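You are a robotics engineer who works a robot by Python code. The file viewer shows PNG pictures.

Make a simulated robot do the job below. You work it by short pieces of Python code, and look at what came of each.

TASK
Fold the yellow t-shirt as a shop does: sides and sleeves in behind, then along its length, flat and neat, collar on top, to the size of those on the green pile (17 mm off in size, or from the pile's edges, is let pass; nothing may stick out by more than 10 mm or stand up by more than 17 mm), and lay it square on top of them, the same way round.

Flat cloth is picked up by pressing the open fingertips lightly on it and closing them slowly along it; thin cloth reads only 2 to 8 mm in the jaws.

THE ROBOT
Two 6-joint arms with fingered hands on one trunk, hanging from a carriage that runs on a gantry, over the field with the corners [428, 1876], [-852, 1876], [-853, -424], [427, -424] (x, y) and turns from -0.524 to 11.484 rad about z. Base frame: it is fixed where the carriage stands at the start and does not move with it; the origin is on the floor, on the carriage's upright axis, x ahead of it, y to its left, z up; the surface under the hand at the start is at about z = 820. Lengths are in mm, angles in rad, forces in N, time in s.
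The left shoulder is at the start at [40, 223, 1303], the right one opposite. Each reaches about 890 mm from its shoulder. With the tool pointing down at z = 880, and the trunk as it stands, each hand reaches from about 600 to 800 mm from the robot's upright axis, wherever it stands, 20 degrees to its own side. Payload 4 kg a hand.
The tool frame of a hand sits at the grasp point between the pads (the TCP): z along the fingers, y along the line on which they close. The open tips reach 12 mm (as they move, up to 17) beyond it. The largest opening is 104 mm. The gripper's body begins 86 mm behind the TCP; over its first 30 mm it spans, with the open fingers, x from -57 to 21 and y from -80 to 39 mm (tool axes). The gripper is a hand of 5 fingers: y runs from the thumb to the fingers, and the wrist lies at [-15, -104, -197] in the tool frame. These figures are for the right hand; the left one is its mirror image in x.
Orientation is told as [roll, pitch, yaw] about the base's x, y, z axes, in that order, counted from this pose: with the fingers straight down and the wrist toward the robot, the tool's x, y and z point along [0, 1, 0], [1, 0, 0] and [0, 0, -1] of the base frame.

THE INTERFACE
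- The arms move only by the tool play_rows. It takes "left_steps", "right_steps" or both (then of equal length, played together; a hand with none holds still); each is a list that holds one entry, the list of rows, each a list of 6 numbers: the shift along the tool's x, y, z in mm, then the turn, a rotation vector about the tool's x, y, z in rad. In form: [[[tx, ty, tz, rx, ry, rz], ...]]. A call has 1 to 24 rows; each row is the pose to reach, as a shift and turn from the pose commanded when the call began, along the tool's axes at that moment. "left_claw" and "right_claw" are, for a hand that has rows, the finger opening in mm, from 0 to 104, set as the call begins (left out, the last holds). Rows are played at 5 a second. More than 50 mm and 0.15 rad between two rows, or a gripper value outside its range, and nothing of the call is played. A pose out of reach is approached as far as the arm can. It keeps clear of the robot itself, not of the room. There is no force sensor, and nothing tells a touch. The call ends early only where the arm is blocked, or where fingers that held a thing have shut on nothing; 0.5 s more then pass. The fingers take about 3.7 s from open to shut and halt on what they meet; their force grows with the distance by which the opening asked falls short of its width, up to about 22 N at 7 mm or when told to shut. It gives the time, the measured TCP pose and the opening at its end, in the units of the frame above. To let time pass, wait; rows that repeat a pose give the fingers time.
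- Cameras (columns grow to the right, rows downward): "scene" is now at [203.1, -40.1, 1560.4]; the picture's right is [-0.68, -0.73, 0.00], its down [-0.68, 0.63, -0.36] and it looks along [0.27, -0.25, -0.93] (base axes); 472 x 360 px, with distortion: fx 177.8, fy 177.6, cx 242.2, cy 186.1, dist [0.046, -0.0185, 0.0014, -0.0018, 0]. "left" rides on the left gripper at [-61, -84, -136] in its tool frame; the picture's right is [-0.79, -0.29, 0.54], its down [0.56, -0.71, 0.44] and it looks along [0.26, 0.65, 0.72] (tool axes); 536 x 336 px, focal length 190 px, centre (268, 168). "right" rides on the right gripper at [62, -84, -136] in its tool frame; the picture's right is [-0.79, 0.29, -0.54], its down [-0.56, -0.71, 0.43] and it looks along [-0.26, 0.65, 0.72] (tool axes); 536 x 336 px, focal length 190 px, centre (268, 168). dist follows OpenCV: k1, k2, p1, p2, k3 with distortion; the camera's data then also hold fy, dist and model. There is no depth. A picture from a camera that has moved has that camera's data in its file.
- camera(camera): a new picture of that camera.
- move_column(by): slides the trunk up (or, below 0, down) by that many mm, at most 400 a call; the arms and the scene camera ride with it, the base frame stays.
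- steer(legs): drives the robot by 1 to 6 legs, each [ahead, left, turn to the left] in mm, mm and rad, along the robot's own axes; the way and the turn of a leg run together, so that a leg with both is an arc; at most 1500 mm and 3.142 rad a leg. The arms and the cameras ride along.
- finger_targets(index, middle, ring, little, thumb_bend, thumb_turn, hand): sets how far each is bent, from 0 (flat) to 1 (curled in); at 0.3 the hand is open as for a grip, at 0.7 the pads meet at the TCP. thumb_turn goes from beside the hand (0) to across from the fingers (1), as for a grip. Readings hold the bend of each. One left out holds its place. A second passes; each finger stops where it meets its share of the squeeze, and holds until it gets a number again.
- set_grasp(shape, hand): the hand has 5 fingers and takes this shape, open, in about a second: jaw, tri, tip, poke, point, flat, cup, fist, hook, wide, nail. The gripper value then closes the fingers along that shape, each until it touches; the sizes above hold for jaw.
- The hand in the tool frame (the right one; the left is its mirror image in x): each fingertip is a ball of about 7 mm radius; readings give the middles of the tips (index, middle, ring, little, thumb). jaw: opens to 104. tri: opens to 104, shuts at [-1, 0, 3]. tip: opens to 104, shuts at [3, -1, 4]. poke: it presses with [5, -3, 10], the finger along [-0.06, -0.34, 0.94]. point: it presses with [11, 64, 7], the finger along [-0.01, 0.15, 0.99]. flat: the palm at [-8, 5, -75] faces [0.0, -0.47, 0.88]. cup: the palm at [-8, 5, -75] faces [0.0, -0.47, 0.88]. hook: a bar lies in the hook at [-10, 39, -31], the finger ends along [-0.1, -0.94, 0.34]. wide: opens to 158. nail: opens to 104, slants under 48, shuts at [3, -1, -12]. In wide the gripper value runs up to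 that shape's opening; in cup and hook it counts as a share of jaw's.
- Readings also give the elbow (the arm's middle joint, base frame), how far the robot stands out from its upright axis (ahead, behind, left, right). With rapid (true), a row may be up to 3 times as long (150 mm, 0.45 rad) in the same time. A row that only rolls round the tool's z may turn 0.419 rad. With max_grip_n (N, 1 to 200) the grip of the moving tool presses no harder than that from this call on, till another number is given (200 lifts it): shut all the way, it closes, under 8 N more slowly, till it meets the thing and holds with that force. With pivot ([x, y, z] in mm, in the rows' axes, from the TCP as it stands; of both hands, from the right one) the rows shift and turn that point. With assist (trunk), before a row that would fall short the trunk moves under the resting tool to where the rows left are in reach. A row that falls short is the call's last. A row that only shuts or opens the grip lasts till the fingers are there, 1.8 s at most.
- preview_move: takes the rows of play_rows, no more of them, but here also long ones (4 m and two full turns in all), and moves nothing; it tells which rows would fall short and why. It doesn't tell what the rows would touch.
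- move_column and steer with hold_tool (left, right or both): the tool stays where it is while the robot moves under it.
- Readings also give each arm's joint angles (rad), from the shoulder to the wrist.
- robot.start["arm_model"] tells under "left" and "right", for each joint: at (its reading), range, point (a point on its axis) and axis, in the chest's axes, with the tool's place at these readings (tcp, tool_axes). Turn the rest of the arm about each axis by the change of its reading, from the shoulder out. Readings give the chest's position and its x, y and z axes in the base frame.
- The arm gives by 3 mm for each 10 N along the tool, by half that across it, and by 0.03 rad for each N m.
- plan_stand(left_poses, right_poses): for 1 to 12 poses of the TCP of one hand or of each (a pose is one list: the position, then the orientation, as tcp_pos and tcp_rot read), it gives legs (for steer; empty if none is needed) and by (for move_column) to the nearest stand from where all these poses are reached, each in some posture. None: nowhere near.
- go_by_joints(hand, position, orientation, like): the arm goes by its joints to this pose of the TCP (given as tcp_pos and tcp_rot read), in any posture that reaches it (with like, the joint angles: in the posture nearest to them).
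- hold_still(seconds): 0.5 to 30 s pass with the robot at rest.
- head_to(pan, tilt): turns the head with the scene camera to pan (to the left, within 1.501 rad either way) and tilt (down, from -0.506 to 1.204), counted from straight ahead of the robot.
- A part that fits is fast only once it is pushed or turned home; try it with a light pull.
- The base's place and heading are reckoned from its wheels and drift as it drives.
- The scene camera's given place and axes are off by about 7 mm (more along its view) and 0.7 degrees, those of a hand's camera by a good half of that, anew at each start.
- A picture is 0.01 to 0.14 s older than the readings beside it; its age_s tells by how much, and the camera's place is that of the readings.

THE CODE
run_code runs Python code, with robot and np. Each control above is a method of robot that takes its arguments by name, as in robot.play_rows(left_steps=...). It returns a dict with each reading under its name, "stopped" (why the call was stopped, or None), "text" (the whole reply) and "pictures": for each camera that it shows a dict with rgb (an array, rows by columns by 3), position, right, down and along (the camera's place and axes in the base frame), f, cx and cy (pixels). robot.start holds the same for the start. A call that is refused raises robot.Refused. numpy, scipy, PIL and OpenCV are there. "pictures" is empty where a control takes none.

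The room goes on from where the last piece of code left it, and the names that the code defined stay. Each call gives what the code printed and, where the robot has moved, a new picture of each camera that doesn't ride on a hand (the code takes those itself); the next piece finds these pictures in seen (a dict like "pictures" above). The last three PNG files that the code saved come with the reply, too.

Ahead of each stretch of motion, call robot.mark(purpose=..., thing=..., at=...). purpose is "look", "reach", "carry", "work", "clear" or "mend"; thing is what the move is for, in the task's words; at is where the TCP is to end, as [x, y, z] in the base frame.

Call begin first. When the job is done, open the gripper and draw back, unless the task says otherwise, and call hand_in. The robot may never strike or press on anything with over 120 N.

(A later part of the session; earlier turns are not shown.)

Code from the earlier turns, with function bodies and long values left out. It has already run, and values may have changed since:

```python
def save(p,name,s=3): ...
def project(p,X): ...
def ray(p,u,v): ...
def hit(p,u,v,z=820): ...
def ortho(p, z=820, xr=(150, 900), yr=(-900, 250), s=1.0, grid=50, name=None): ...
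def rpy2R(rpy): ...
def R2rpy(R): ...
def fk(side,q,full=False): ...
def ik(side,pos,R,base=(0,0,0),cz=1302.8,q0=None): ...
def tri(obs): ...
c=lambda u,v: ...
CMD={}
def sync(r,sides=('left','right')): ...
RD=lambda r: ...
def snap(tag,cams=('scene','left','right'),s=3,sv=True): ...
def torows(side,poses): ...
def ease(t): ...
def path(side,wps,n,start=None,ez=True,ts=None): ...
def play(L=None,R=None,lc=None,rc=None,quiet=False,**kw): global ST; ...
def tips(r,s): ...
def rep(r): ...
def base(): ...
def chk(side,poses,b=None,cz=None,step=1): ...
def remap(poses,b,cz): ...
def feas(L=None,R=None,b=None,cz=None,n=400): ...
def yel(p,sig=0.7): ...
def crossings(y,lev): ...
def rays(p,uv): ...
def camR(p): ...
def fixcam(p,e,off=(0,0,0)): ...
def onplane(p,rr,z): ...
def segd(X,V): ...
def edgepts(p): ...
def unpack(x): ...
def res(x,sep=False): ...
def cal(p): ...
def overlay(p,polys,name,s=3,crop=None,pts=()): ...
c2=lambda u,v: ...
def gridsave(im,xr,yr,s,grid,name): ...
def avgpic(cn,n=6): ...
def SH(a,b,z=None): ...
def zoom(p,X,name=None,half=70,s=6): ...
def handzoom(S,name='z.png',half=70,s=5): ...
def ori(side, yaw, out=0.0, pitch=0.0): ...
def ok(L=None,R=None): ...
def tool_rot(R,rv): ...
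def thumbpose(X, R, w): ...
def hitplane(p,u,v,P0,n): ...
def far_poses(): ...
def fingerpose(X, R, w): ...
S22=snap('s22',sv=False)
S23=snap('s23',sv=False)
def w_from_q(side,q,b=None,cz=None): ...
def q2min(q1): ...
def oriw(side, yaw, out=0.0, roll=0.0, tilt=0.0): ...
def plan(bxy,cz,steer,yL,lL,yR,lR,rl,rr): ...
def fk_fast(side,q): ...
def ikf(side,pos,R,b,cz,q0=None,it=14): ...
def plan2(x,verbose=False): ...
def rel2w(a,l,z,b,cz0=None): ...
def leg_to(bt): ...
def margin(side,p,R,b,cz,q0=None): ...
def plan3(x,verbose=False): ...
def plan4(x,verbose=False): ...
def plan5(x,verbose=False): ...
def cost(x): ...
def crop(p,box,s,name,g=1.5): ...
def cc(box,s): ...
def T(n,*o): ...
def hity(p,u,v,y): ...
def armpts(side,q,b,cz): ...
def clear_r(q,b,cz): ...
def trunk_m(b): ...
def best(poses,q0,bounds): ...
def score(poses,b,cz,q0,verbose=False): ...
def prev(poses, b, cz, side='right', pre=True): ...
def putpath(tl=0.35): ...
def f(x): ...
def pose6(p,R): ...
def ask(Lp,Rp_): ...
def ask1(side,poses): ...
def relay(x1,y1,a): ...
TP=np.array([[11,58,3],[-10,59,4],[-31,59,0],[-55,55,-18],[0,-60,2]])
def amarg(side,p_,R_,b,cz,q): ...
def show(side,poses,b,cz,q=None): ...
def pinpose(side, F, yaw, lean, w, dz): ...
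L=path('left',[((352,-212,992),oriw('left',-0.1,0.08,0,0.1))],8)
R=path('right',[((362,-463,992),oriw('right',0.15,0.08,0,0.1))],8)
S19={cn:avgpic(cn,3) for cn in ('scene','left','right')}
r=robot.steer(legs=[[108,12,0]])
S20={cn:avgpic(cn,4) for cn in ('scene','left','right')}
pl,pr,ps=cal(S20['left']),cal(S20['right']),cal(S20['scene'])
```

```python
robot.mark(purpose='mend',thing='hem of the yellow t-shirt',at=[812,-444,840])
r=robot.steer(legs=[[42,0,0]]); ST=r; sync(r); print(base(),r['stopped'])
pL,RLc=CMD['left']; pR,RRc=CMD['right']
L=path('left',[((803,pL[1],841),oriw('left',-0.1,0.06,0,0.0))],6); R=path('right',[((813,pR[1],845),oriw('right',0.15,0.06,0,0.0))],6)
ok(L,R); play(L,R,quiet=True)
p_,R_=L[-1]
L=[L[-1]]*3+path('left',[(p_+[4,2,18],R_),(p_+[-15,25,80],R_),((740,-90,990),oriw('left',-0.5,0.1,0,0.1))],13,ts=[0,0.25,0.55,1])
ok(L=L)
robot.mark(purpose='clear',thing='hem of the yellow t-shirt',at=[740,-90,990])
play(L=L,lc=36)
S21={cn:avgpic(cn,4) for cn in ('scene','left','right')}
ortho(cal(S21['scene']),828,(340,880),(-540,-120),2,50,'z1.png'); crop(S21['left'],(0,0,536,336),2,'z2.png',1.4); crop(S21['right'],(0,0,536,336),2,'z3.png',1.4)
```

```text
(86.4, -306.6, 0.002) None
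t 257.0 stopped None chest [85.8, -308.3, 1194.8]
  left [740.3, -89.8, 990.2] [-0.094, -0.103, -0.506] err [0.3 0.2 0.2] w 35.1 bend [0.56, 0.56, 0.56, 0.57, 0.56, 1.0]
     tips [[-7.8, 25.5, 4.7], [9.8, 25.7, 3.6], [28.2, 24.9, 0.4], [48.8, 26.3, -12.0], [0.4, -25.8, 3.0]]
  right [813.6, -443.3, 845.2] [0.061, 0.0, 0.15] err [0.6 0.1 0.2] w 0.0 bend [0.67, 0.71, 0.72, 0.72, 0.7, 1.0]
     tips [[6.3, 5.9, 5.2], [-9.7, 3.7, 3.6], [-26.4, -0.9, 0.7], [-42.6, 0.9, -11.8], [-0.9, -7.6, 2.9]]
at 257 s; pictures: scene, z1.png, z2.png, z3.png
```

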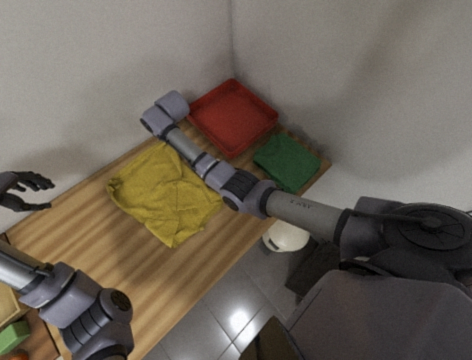

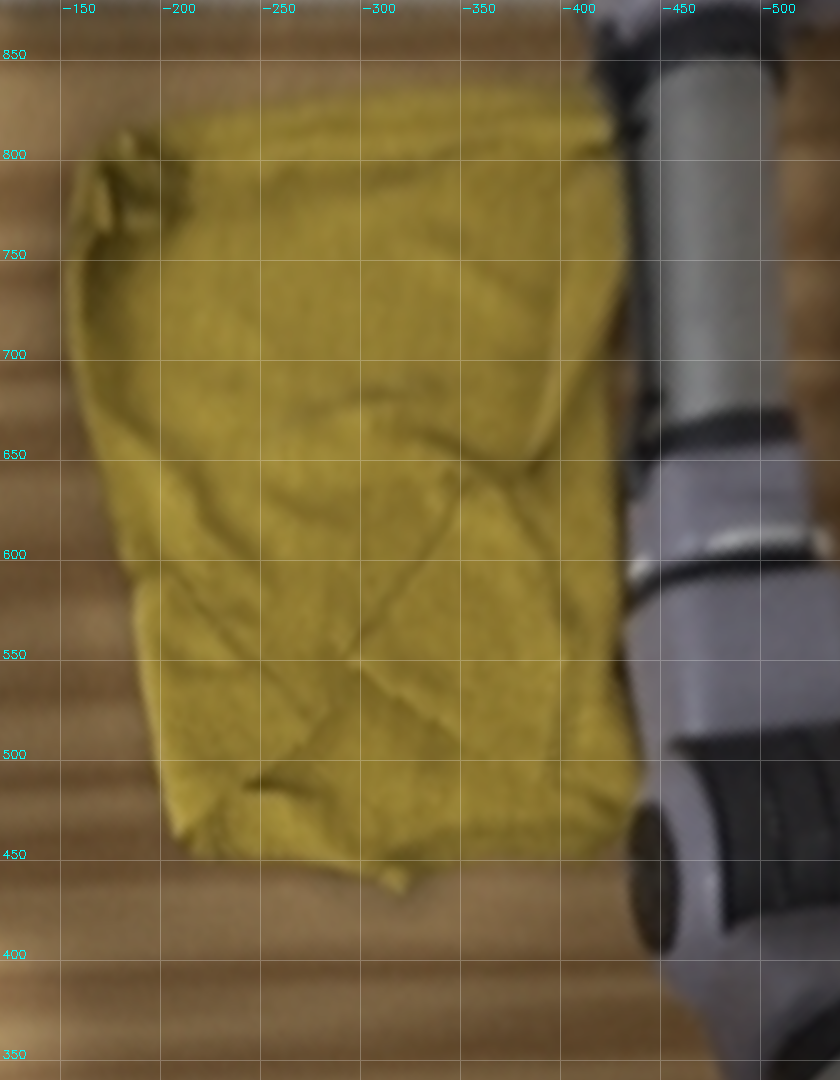

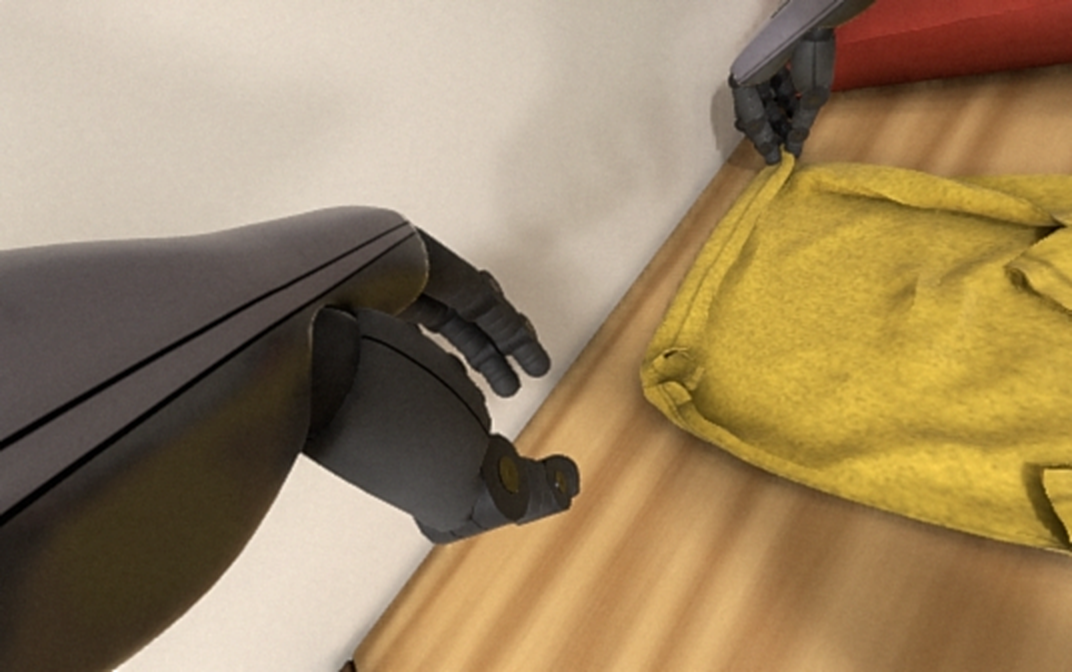

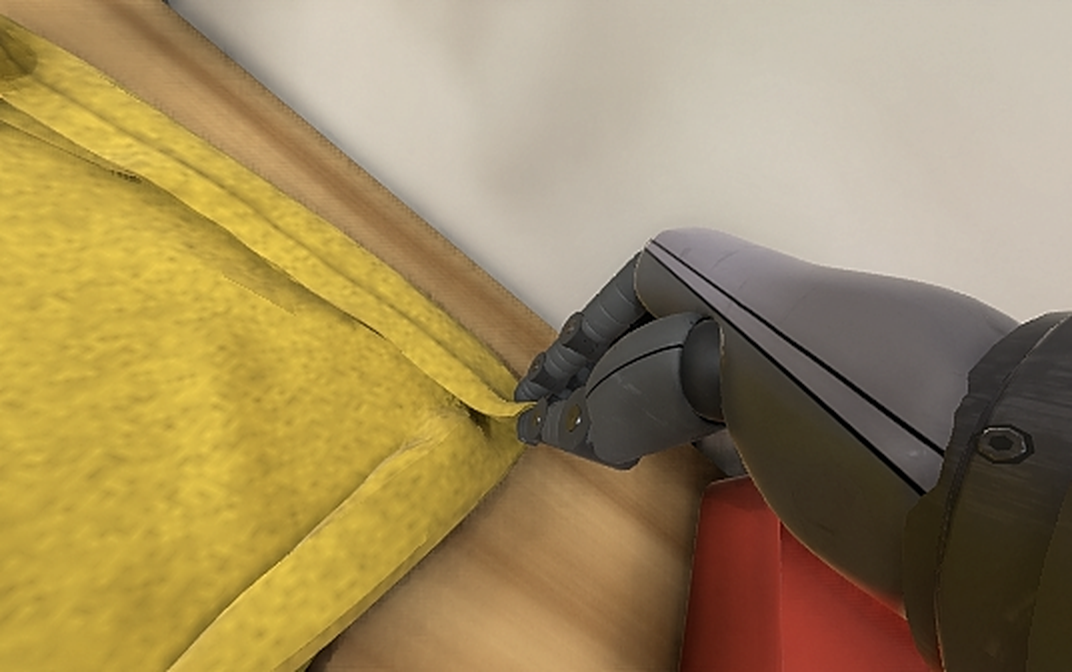

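```python
Rd=oriw('right',1.35,-0.14,0,0.02)
Wp=[((500,-365,832),Rd),((375,-305,832),oriw('right',1.2,-0.14,0,0.02)),((660,-380,840),oriw('right',1.35,-0.1)),((750,-380,840),oriw('right',1.35,-0.1)),((740,-450,832),oriw('right',0.8,0.0)),((730,-170,832),oriw('right',1.4,0.0)),((400,-240,832),oriw('right',1.2,-0.1)),((410,-360,840),oriw('right',1.2,-0.1))]
for b,cz in [((60,-60,0),1195),((40,-60,0),1240),((90,-30,0),1280),((60,-20,-0.1),1260)]:
    print(b,cz); 
    for w in Wp: show('right',[w],b,cz,[0.5,0.1,0,1.3,0.6,-1.5,-1.2])
```

```text
(60, -60, 0) 1195
r [ 500 -365  832] [ 0.1   0.66  0.    2.07  1.25 -1.56 -0.94] m 57 lim 2 elb [ 159. -494.  928.] wr [ 464. -468. 1027.]
r [ 375 -305  832] [-0.39  0.78  0.    2.55  0.99 -1.27 -0.57] m -52 lim 7 elb [  36. -526.  958.] wr [ 324. -401. 1027.]
r [ 660 -380  840] [ 0.7   0.33  0.    1.31  0.92 -1.77 -1.26] m 39 lim 7 elb [ 332. -394.  964.] wr [ 632. -481. 1038.]
r [ 750 -380  840] [ 1.41  0.22  0.    0.2   0.69 -1.33 -1.77] m -46 lim 1 elb [ 436. -359. 1172.] wr [ 729. -476. 1117.]
r [ 740 -450  832] [ 1.    0.34  0.    0.7   0.75 -1.4  -1.06] m 38 lim 1 elb [ 389. -398. 1044.] wr [ 678. -535. 1029.]
r [ 730 -170  832] [ 1.03 -0.1   0.    0.71  0.57 -1.56 -1.27] m 39 lim 1 elb [ 409. -250. 1044.] wr [ 727. -275. 1029.]
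r [ 400 -240  832] [-0.09  0.01  0.    2.48  0.62 -1.95 -0.86] m -5 lim 2 elb [  98. -287.  850.] wr [ 358. -336. 1030.]
r [ 410 -360  840] [-0.37  1.19  0.    2.39  1.28 -0.97 -0.56] m 8 lim 2 elb [  82. -602. 1064.] wr [ 368. -456. 1038.]
(40, -60, 0) 1240
r [ 500 -365  832] [ 0.14  0.53  0.    1.92  1.13 -1.58 -1.08] m 80 lim 2 elb [ 152. -456.  950.] wr [ 464. -468. 1027.]
r [ 375 -305  832] [-0.31  0.53  0.    2.4   0.92 -1.41 -0.78] m -62 lim 7 elb [  18. -456.  948.] wr [ 324. -401. 1027.]
r [ 660 -380  840] [ 0.75  0.29  0.    1.07  0.85 -1.66 -1.41] m 93 lim 1 elb [ 328. -380. 1020.] wr [ 632. -481. 1038.]
r [ 750 -380  840] [ 1.18  0.21  0.    0.3   0.72 -1.41 -1.68] m -73 lim 1 elb [ 403. -354. 1140.] wr [ 689. -466. 1048.]
r [ 740 -450  832] [ 1.14  0.3   0.    0.32  0.73 -1.22 -1.24] m -51 lim 1 elb [ 391. -386. 1129.] wr [ 663. -525. 1034.]
r [ 730 -170  832] [ 1.21 -0.09  0.    0.2   0.61 -1.24 -1.46] m -55 lim 1 elb [ 412. -252. 1149.] wr [ 710. -275. 1034.]
r [ 400 -240  832] [-0.11  0.    0.    2.33  0.58 -1.82 -0.97] m 18 lim 2 elb [  73. -284.  895.] wr [ 358. -336. 1030.]
r [ 410 -360  840] [-0.22  0.8   0.    2.25  1.16 -1.28 -0.75] m -11 lim 7 elb [  57. -529.  999.] wr [ 368. -456. 1038.]
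(90, -30, 0) 1280
r [ 500 -365  832] [-0.07  0.69  0.    1.95  1.25 -1.37 -1.15] m 75 lim 2 elb [ 142. -472. 1013.] wr [ 464. -468. 1027.]
r [ 375 -305  832] [-0.59  0.77  0.    2.38  0.97 -1.03 -0.8 ] m 10 lim 2 elb [  18. -493. 1059.] wr [ 324. -401. 1027.]
r [ 660 -380  840] [ 0.57  0.38  0.    1.23  0.96 -1.63 -1.41] m 102 lim 7 elb [ 327. -380. 1027.] wr [ 632. -481. 1038.]
r [ 750 -380  840] [ 1.33  0.27  0.    0.2   0.75 -1.21 -1.94] m -54 lim 1 elb [ 459. -344. 1229.] wr [ 742. -471. 1148.]
r [ 740 -450  832] [ 1.04  0.38  0.    0.33  0.82 -1.19 -1.33] m -18 lim 1 elb [ 422. -379. 1145.] wr [ 677. -535. 1029.]
r [ 730 -170  832] [ 0.88 -0.05  0.    0.73  0.6  -1.48 -1.38] m 42 lim 1 elb [ 414. -237. 1085.] wr [ 727. -275. 1029.]
r [ 400 -240  832] [-0.34  0.21  0.    2.36  0.72 -1.57 -0.96] m -57 lim 7 elb [  47. -325.  953.] wr [ 358. -336. 1030.]
r [ 410 -360  840] [-0.53  1.06  0.    2.25  1.24 -0.88 -0.81] m 31 lim 2 elb [  72. -553. 1119.] wr [ 368. -456. 1038.]
(60, -20, -0.1) 1260
r [ 500 -365  832] [ 0.21  0.45  0.    1.8   1.1  -1.65 -1.23] m 98 lim 2 elb [ 155. -405.  963.] wr [ 464. -468. 1027.]
r [ 375 -305  832] [-0.28  0.54  0.    2.31  1.   -1.41 -0.92] m -43 lim 7 elb [   8. -416.  967.] wr [ 324. -401. 1027.]
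r [ 660 -380  840] [ 0.85  0.23  0.    0.85  0.8  -1.62 -1.57] m 60 lim 1 elb [ 341. -350. 1062.] wr [ 633. -481. 1038.]
r [ 750 -380  840] [ 1.16  0.16  0.    0.3   0.7  -1.41 -1.74] m -88 lim 1 elb [ 394. -333. 1153.] wr [ 672. -458. 1054.]
r [ 740 -450  832] [ 1.13  0.25  0.    0.3   0.72 -1.21 -1.31] m -77 lim 1 elb [ 382. -362. 1145.] wr [ 645. -513. 1041.]
r [ 730 -170  832] [ 0.94 -0.13  0.    0.7   0.53 -1.51 -1.36] m 11 lim 1 elb [ 374. -231. 1084.] wr [ 687. -281. 1042.]
r [ 400 -240  832] [-0.11  0.06  0.    2.26  0.67 -1.79 -1.05] m 28 lim 2 elb [  67. -266.  915.] wr [ 358. -336. 1030.]
r [ 410 -360  840] [-0.14  0.7   0.    2.14  1.19 -1.4  -0.93] m -15 lim 7 elb [  49. -466.  995.] wr [ 368. -456. 1038.]
at 257 s; pictures: none, as the robot has not moved
```

```python
p_,R_=CMD['right']
R=[(p_+[0,0,-2],R_)]*3+path('right',[(p_+[3,-2,18],R_),(p_+[-12,-8,70],R_),((735,-460,940),oriw('right',0.6,0.05,0,0.05))],11,ts=[0,0.25,0.55,1])
L=path('left',[((655,-115,1030),oriw('left',-0.9,0.1,0,0.0))],14)
ok(L,R)
robot.mark(purpose='clear',thing='hem of the yellow t-shirt',at=[735,-460,940])
play(L,R,rc=36,quiet=True)
robot.mark(purpose='mend',thing='yellow t-shirt',at=[505,-360,832])
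r=robot.steer(legs=[leg_to((85,-80,0.0))],hold_tool='right'); ST=r; sync(r); rep(r); print(base())
S22={cn:avgpic(cn,5) for cn in ('scene','left','right')}
ortho(cal(S22['scene']),828,(340,880),(-540,-120),2,50,'z1.png'); crop(S22['left'],(0,0,536,336),2,'z2.png',1.4); crop(S22['right'],(0,0,536,336),2,'z3.png',1.4)
```

```text
Traceback (most recent call last):
  File "code138", line 4, in <module>
    ok(L,R)
    ~~^^^^^
  File "code20", line 8, in ok
    if 'every row is in reach' not in t: raise Exception(t)
                                         ^^^^^^^^^^^^^^^^^^
Exception: left hand would fall short: row 10, 11, 12, 13, 14 (row 10: joint 5 at its end (1 is at the shoulder); short by 5.0 mm and 0.017 rad; another posture of the arm reaches the last pose; with assist the robot looks for a place from which the rows are in reach)
at 257 s; pictures: scene
```

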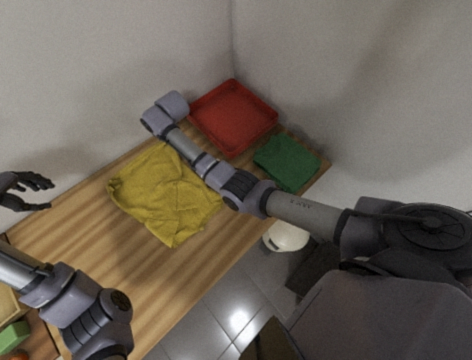

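```python
L=path('left',[((675,-140,1015),oriw('left',-0.95,0.1,0,0.15))],14)
ok(L,R)
robot.mark(purpose='clear',thing='hem of the yellow t-shirt',at=[735,-460,940])
play(L,R,rc=36,quiet=True)
robot.mark(purpose='mend',thing='yellow t-shirt',at=[505,-360,832])
r=robot.steer(legs=[leg_to((85,-80,0.0))],hold_tool='right'); ST=r; sync(r); rep(r); print(base())
S22={cn:avgpic(cn,5) for cn in ('scene','left','right')}
ortho(cal(S22['scene']),828,(340,880),(-540,-120),2,50,'z1.png'); crop(S22['left'],(0,0,536,336),2,'z2.png',1.4); crop(S22['right'],(0,0,536,336),2,'z3.png',1.4)
```

```text
t 266.1 stopped None chest [83.8, -82.9, 1194.8]
  left [673.8, 84.4, 1015.0] [-0.096, -0.147, -0.948] err [0. 0. 0.] w 35.1 bend [0.56, 0.56, 0.56, 0.57, 0.56, 1.0]
     tips [[-7.8, 25.5, 4.7], [9.8, 25.7, 3.6], [28.2, 24.9, 0.4], [48.8, 26.3, -12.0], [0.4, -25.8, 3.0]]
  right [734.3, -461.6, 940.0] [0.051, -0.051, 0.595] err [0. 0. 0.] w 33.9 bend [0.56, 0.56, 0.57, 0.56, 0.57, 1.0]
     tips [[7.7, 24.8, 3.9], [-9.6, 25.0, 3.7], [-27.4, 25.3, -0.1], [-48.4, 26.7, -12.1], [0.0, -26.4, 3.8]]
(82.1, -83.2, -0.003)
at 266 s; pictures: scene, z1.png, z2.png, z3.png
```

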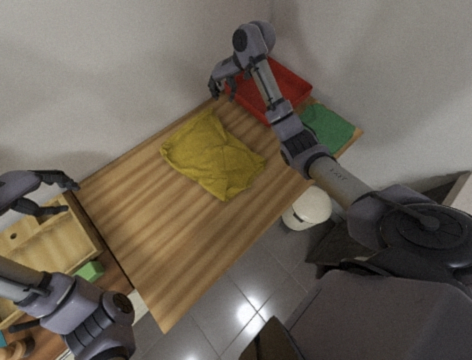

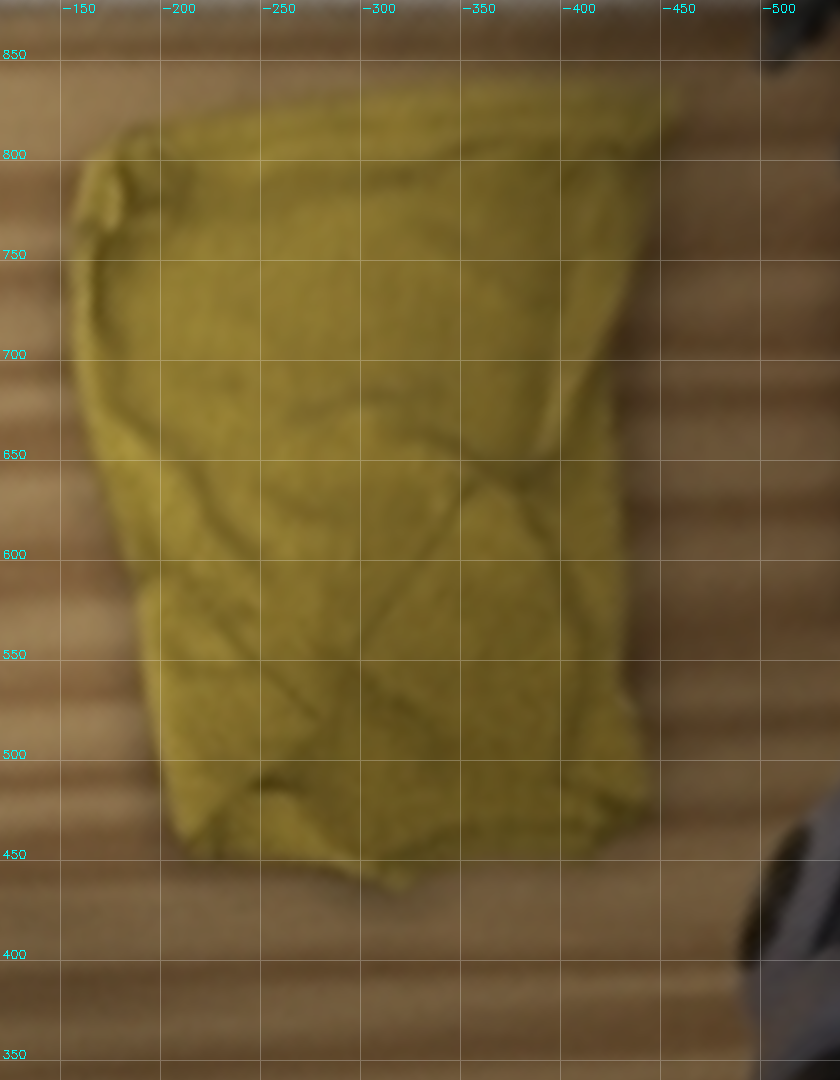

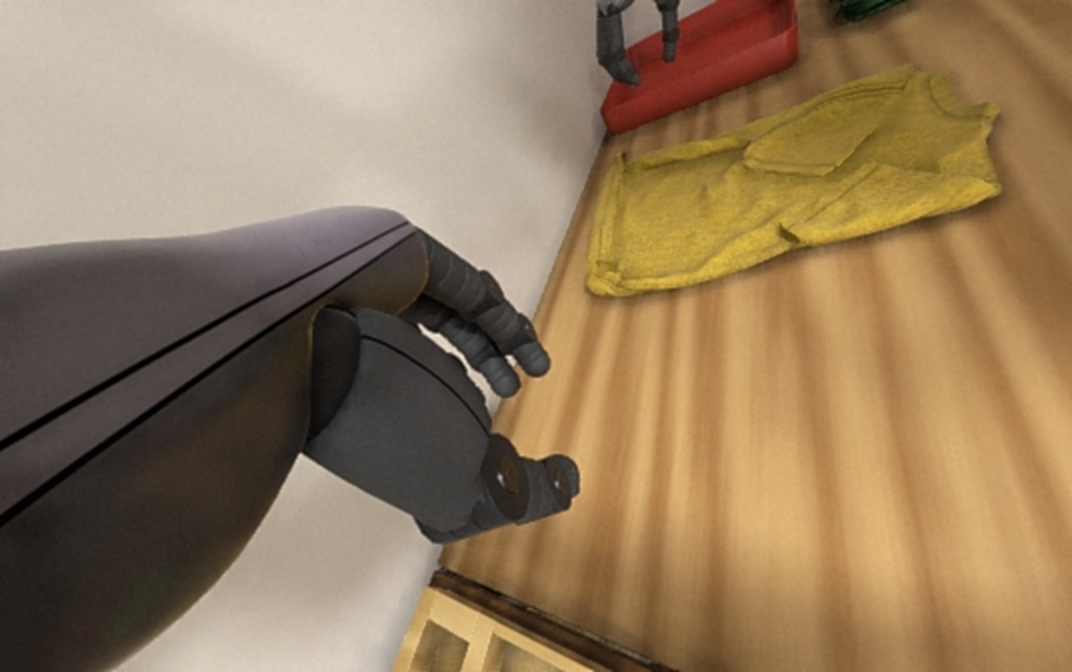

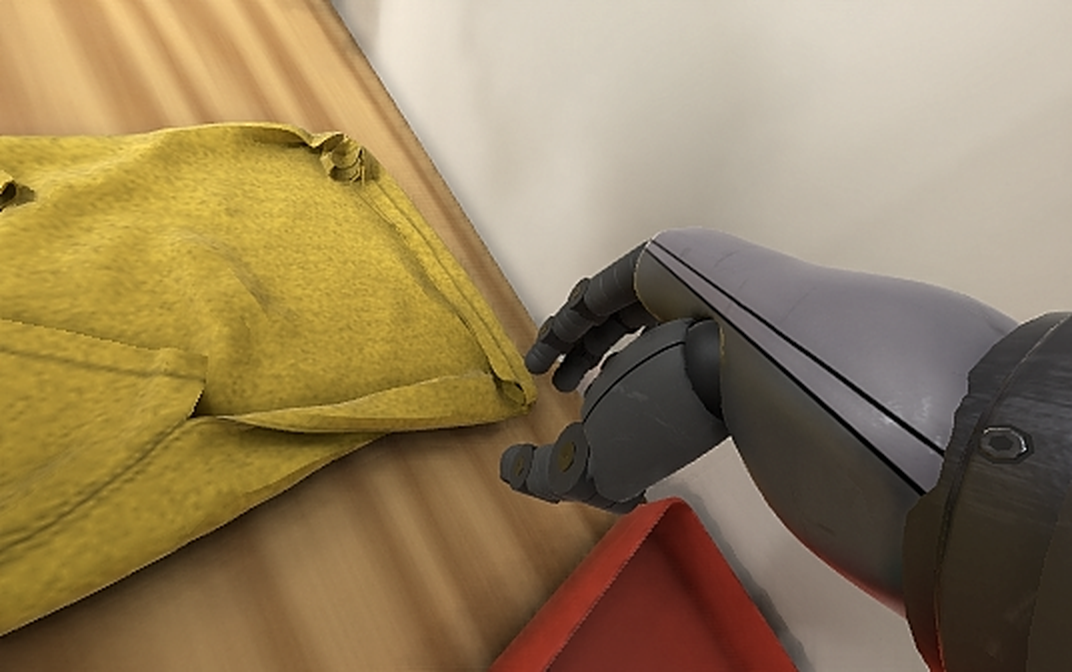

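```python
Rd=oriw('right',1.4,-0.12,0,0.01); Rd2=oriw('right',1.24,-0.12,0,0.01)
p0_=np.array([508,-340,828.6]); p1_=p0_+[-122,56,0]
print(np.round(p0_+TP@Rd.T,1))
R=path('right',[((600,-385,920),oriw('right',1.1,-0.06,0,0.02)),(p0_+[4,0,40],Rd),(p0_,Rd)],19,ts=[0,0.42,0.76,1])
R2=path('right',[(p1_,Rd2)],13,start=R[-1])
ok(R=R[1::2]+R2[1::2]+R2[-1:]); show('right',[R[-1],R2[-1]],base(),1195,[0.1,0.5,0,2,1,-1.5,-1])
robot.mark(purpose='mend',thing='yellow t-shirt',at=[float(v) for v in p1_])
play(R=R,rc=104,quiet=True); play(R=R2)
R=path('right',[(p1_+[5,0,45],Rd2),((540,-330,925),oriw('right',1.2,-0.05,0,0))],12,ts=[0,0.3,1]); ok(R=R); play(R=R,quiet=True)
S23={cn:avgpic(cn,5) for cn in ('scene','left','right')}
ortho(cal(S23['scene']),828,(280,800),(-520,-100),2,50,'z1.png'); crop(S23['left'],(260,0,536,220),4,'z2.png',1.6); crop(S23['right'],(0,0,536,336),2,'z3.png',1.4)
```

```text
[[ 507.5 -281.   824.9]
 [ 528.3 -283.6  826.4]
 [ 548.4 -287.1  832.9]
 [ 569.  -295.   853.6]
 [ 498.  -399.1  826. ]]
Traceback (most recent call last):
  File "code140", line 6, in <module>
    ok(R=R[1::2]+R2[1::2]+R2[-1:]); show('right',[R[-1],R2[-1]],base(),1195,[0.1,0.5,0,2,1,-1.5,-1])
    ~~^^^^^^^^^^^^^^^^^^^^^^^^^^^^
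  File "code20", line 8, in ok
    if 'every row is in reach' not in t: raise Exception(t)
                                         ^^^^^^^^^^^^^^^^^^
Exception: right hand would fall short: row 14, 15, 16 (row 14: joint 3 at its end (1 is at the shoulder); short by 4.0 mm and 0.0 rad; another posture of the arm reaches the last pose; with assist the robot looks for a place from which the rows are in reach)
at 266 s; pictures: scene
```

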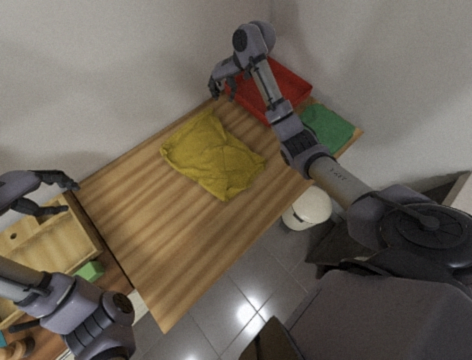

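```python
Rd=oriw('right',1.5,-0.06,0,0.01); Rd2=oriw('right',1.34,-0.06,0,0.01)
p0_=np.array([535,-337,828.8]); p1_=p0_+[-122,50,0]
print(np.round(p0_+TP@Rd.T,1))
R=path('right',[((615,-385,920),oriw('right',1.15,-0.03,0,0.02)),(p0_+[4,0,40],Rd),(p0_,Rd)],19,ts=[0,0.42,0.76,1])
R2=path('right',[(p1_,Rd2)],13,start=R[-1])
show('right',[R[-1],R2[-1]],base(),1195,[0.1,0.5,0,2,1,-1.5,-1])
R3=path('right',[(p1_+[12,0,45],Rd2),((560,-330,925),oriw('right',1.2,-0.05,0,0))],12,ts=[0,0.3,1],start=R2[-1])
ok(R=R[1::2]+R2[1::2]+R2[-1:]+R3[1::2])
robot.mark(purpose='mend',thing='yellow t-shirt',at=[float(v) for v in p1_])
play(R=R,rc=104,quiet=True); play(R=R2)
play(R=R3,quiet=True)
S23={cn:avgpic(cn,5) for cn in ('scene','left','right')}
ortho(cal(S23['scene']),828,(280,800),(-520,-100),2,50,'z1.png'); crop(S23['left'],(260,0,536,220),4,'z2.png',1.6); crop(S23['right'],(0,0,536,336),2,'z3.png',1.4)
```

```text
[[ 528.3 -278.3  825.7]
 [ 549.4 -278.8  826. ]
 [ 570.  -280.4  831.2]
 [ 592.6 -286.2  850.6]
 [ 530.9 -396.8  826.2]]
r [ 535. -337.  829.] [ 0.27  0.37  0.    1.97  1.1  -1.89 -1.03] m -31 lim 7 elb [ 237. -430.  894.] wr [ 531. -443. 1026.]
r [ 413. -287.  829.] [-0.12  0.33  0.    2.46  0.97 -1.81 -0.77] m -1 lim 2 elb [ 113. -417.  868.] wr [ 392. -391. 1026.]
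t 273.5 stopped None chest [84.5, -83.2, 1194.9]
  left [674.6, 84.1, 1015.3] [-0.096, -0.147, -0.948] err [ 0.8 -0.3  0.3] w 35.1 bend [0.56, 0.56, 0.56, 0.57, 0.56, 1.0]
     tips [[-7.8, 25.5, 4.7], [9.8, 25.7, 3.6], [28.2, 24.9, 0.4], [48.8, 26.3, -12.0], [0.4, -25.8, 3.0]]
  right [414.9, -288.2, 832.2] [-0.066, -0.01, 1.342] err [ 1.9 -1.2  3.4] w 96.3 bend [0.3, 0.3, 0.3, 0.32, 0.34, 0.98]
     tips [[11.3, 58.0, 3.8], [-9.3, 58.8, 3.3], [-30.7, 58.9, -0.7], [-53.8, 52.4, -17.1], [0.3, -59.5, 0.9]]
at 276 s; pictures: scene, z1.png, z2.png, z3.png
```

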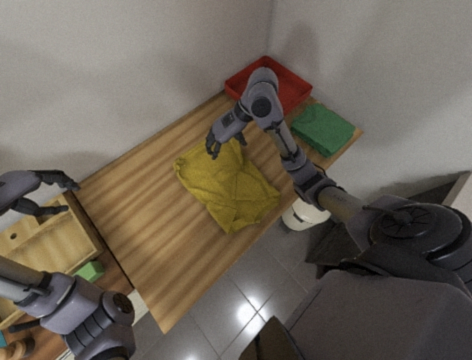

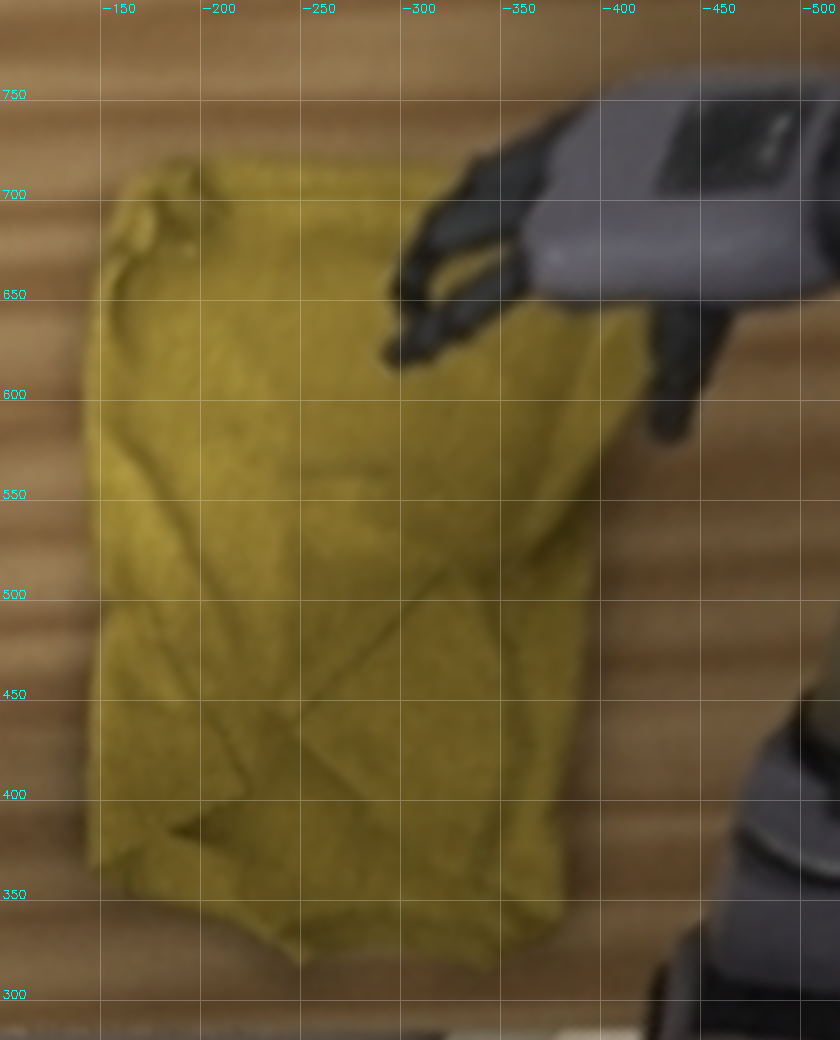

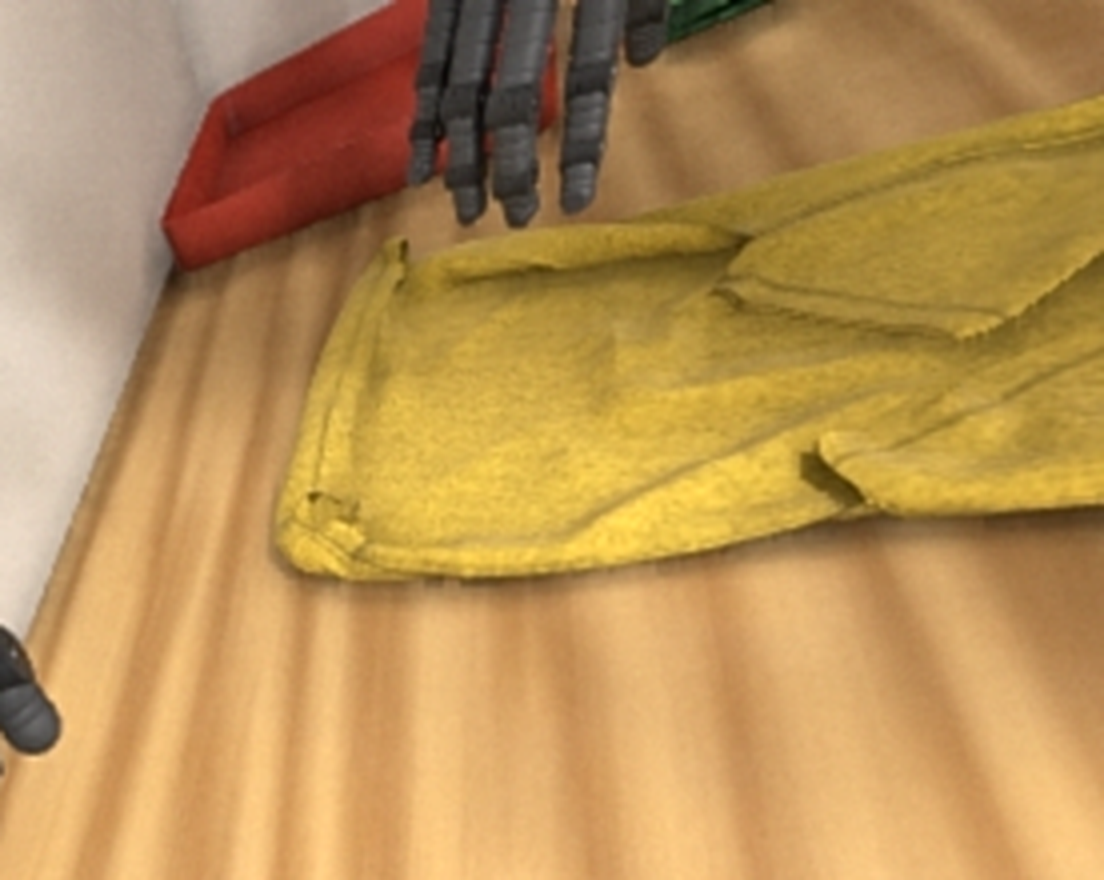

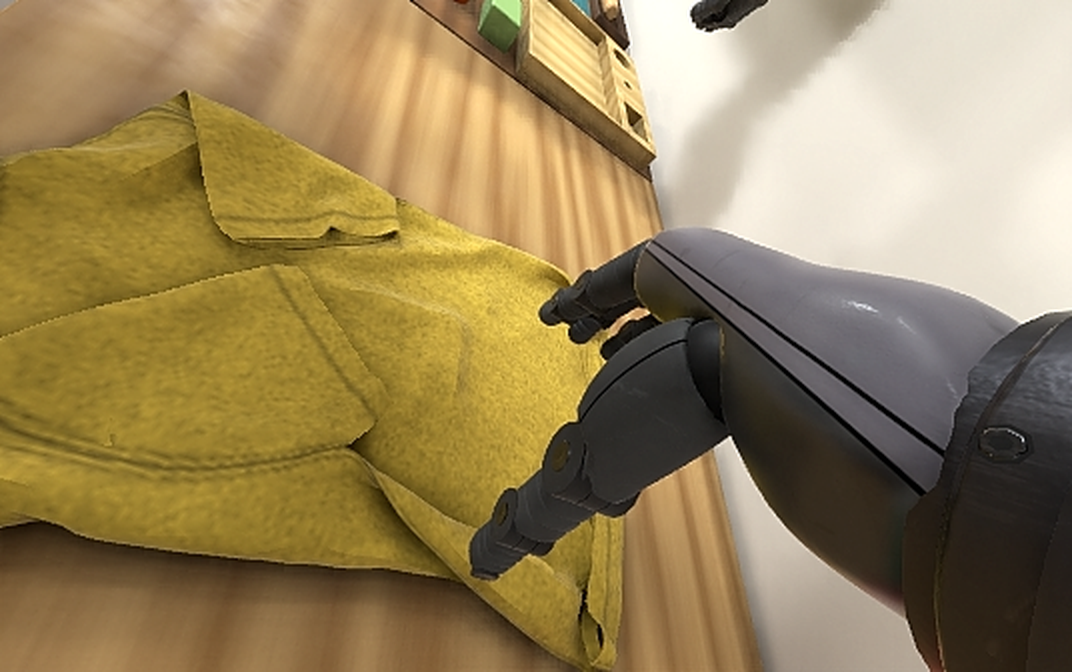

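```python
Rs=oriw('right',1.45,-0.2,0,0.03)
print(np.round(np.array([640,-298,835])+TP@Rs.T,1))
R=path('right',[((628,-300,868),Rs)],7); ok(R=R)
robot.mark(purpose='mend',thing='hem of the yellow t-shirt',at=[770,-298,836])
play(R=R,quiet=True)
S24={cn:avgpic(cn,5) for cn in ('scene','left','right')}
crop(S24['left'],(310,40,420,160),8,'z2.png',1.7); crop(S24['right'],(0,0,536,336),2,'z3.png',1.4);crop(S22['right'],(130,50,290,230),6,'z1.png',1.5)
```

```text
[[ 636.9 -239.1  831.6]
 [ 657.6 -240.7  834.8]
 [ 677.2 -243.3  842.9]
 [ 696.5 -250.3  865.2]
 [ 633.2 -357.5  831.2]]
at 278 s; pictures: scene, z2.png, z3.png, z1.png
```

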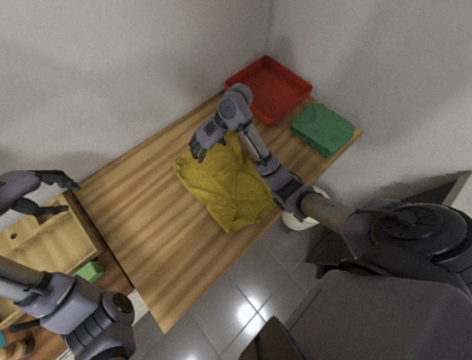

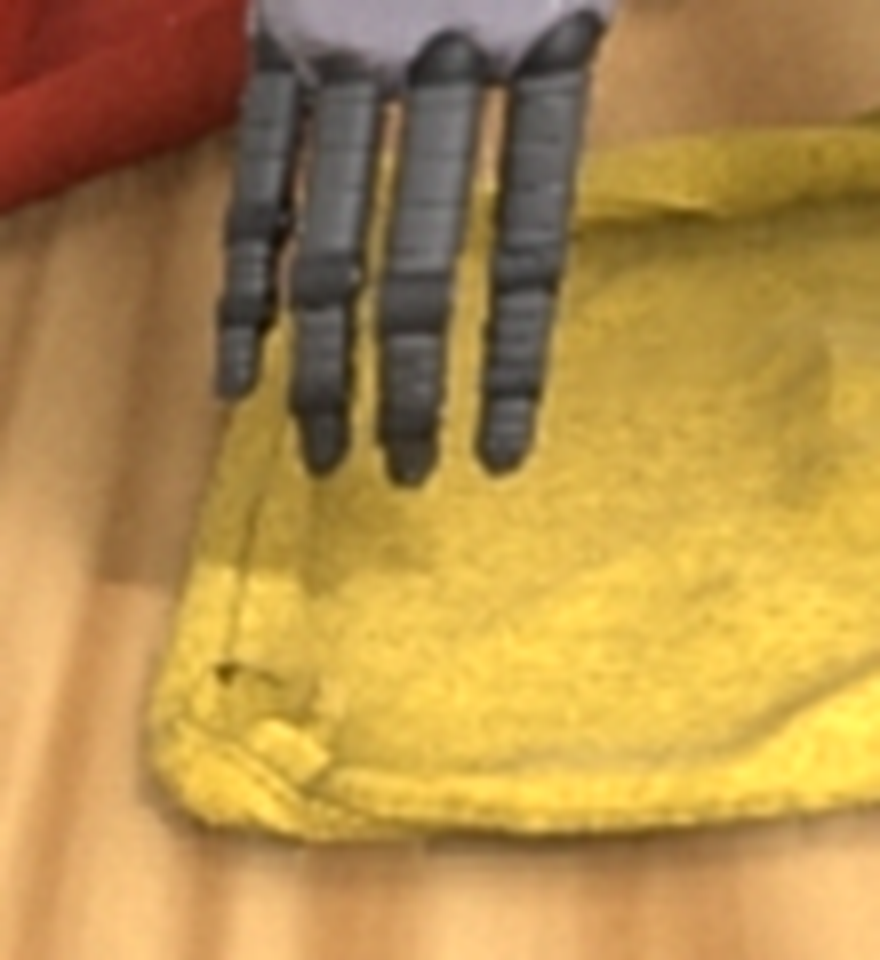

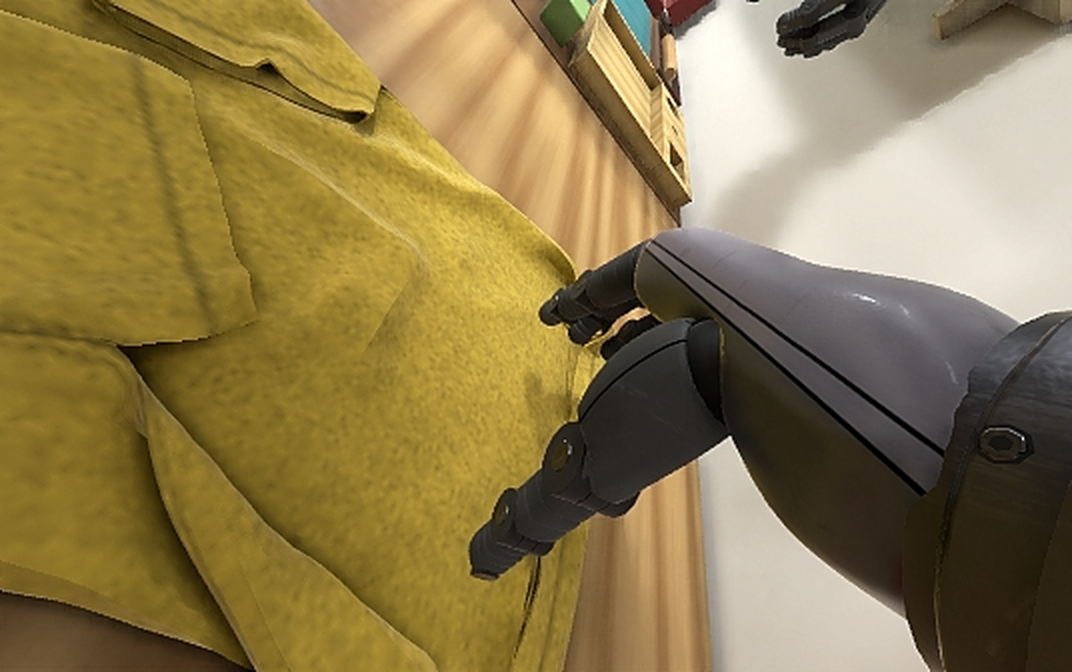

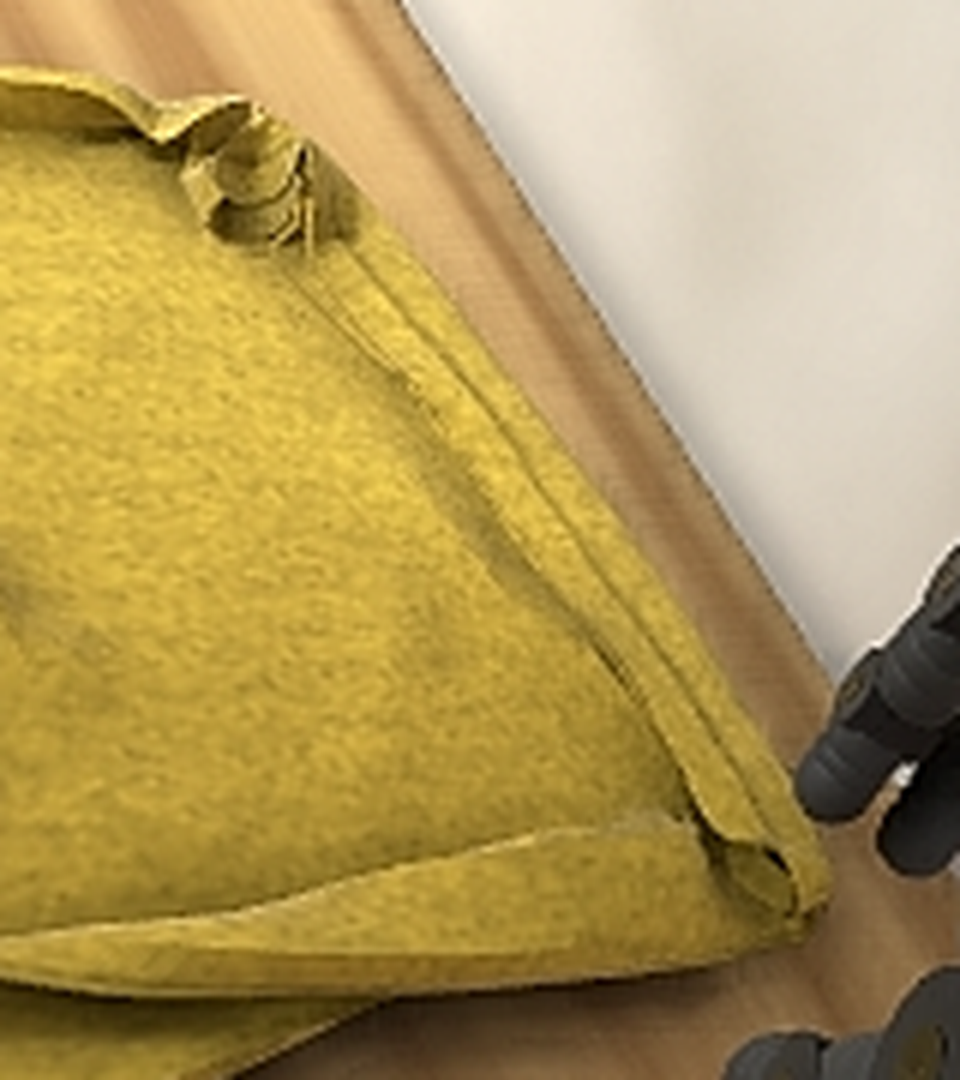

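```python
R=path('right',[((640,-298,838),Rs),((665,-298,834),Rs),((745,-298,834),Rs),((772,-298,840),Rs)],18,ts=[0,0.2,0.36,0.86,1],ez=False)
ok(R=R); play(R=R)
S25={cn:avgpic(cn,5) for cn in ('scene','left','right')}
ortho(cal(S25['scene']),828,(280,800),(-520,-100),2,50,'z1.png'); crop(S25['left'],(260,0,536,220),4,'z2.png',1.6); crop(S25['right'],(0,0,536,336),2,'z3.png',1.4)
```

```text
t 282.3 stopped None chest [83.8, -82.9, 1194.8]
  left [673.8, 84.2, 1014.9] [-0.096, -0.147, -0.948] err [ 0.  -0.2 -0.1] w 35.1 bend [0.56, 0.56, 0.56, 0.57, 0.56, 1.0]
     tips [[-7.8, 25.5, 4.7], [9.8, 25.7, 3.6], [28.2, 24.9, 0.4], [48.8, 26.3, -12.0], [0.4, -25.8, 3.0]]
  right [771.3, -298.2, 840.1] [-0.199, -0.024, 1.449] err [-0.7 -0.2  0.1] w 101.0 bend [0.31, 0.3, 0.3, 0.32, 0.32, 0.98]
     tips [[10.6, 56.3, 2.7], [-10.6, 58.4, 3.7], [-30.7, 58.9, -0.7], [-53.8, 52.4, -17.1], [0.6, -60.3, 2.0]]
at 282 s; pictures: scene, z1.png, z2.png, z3.png
```

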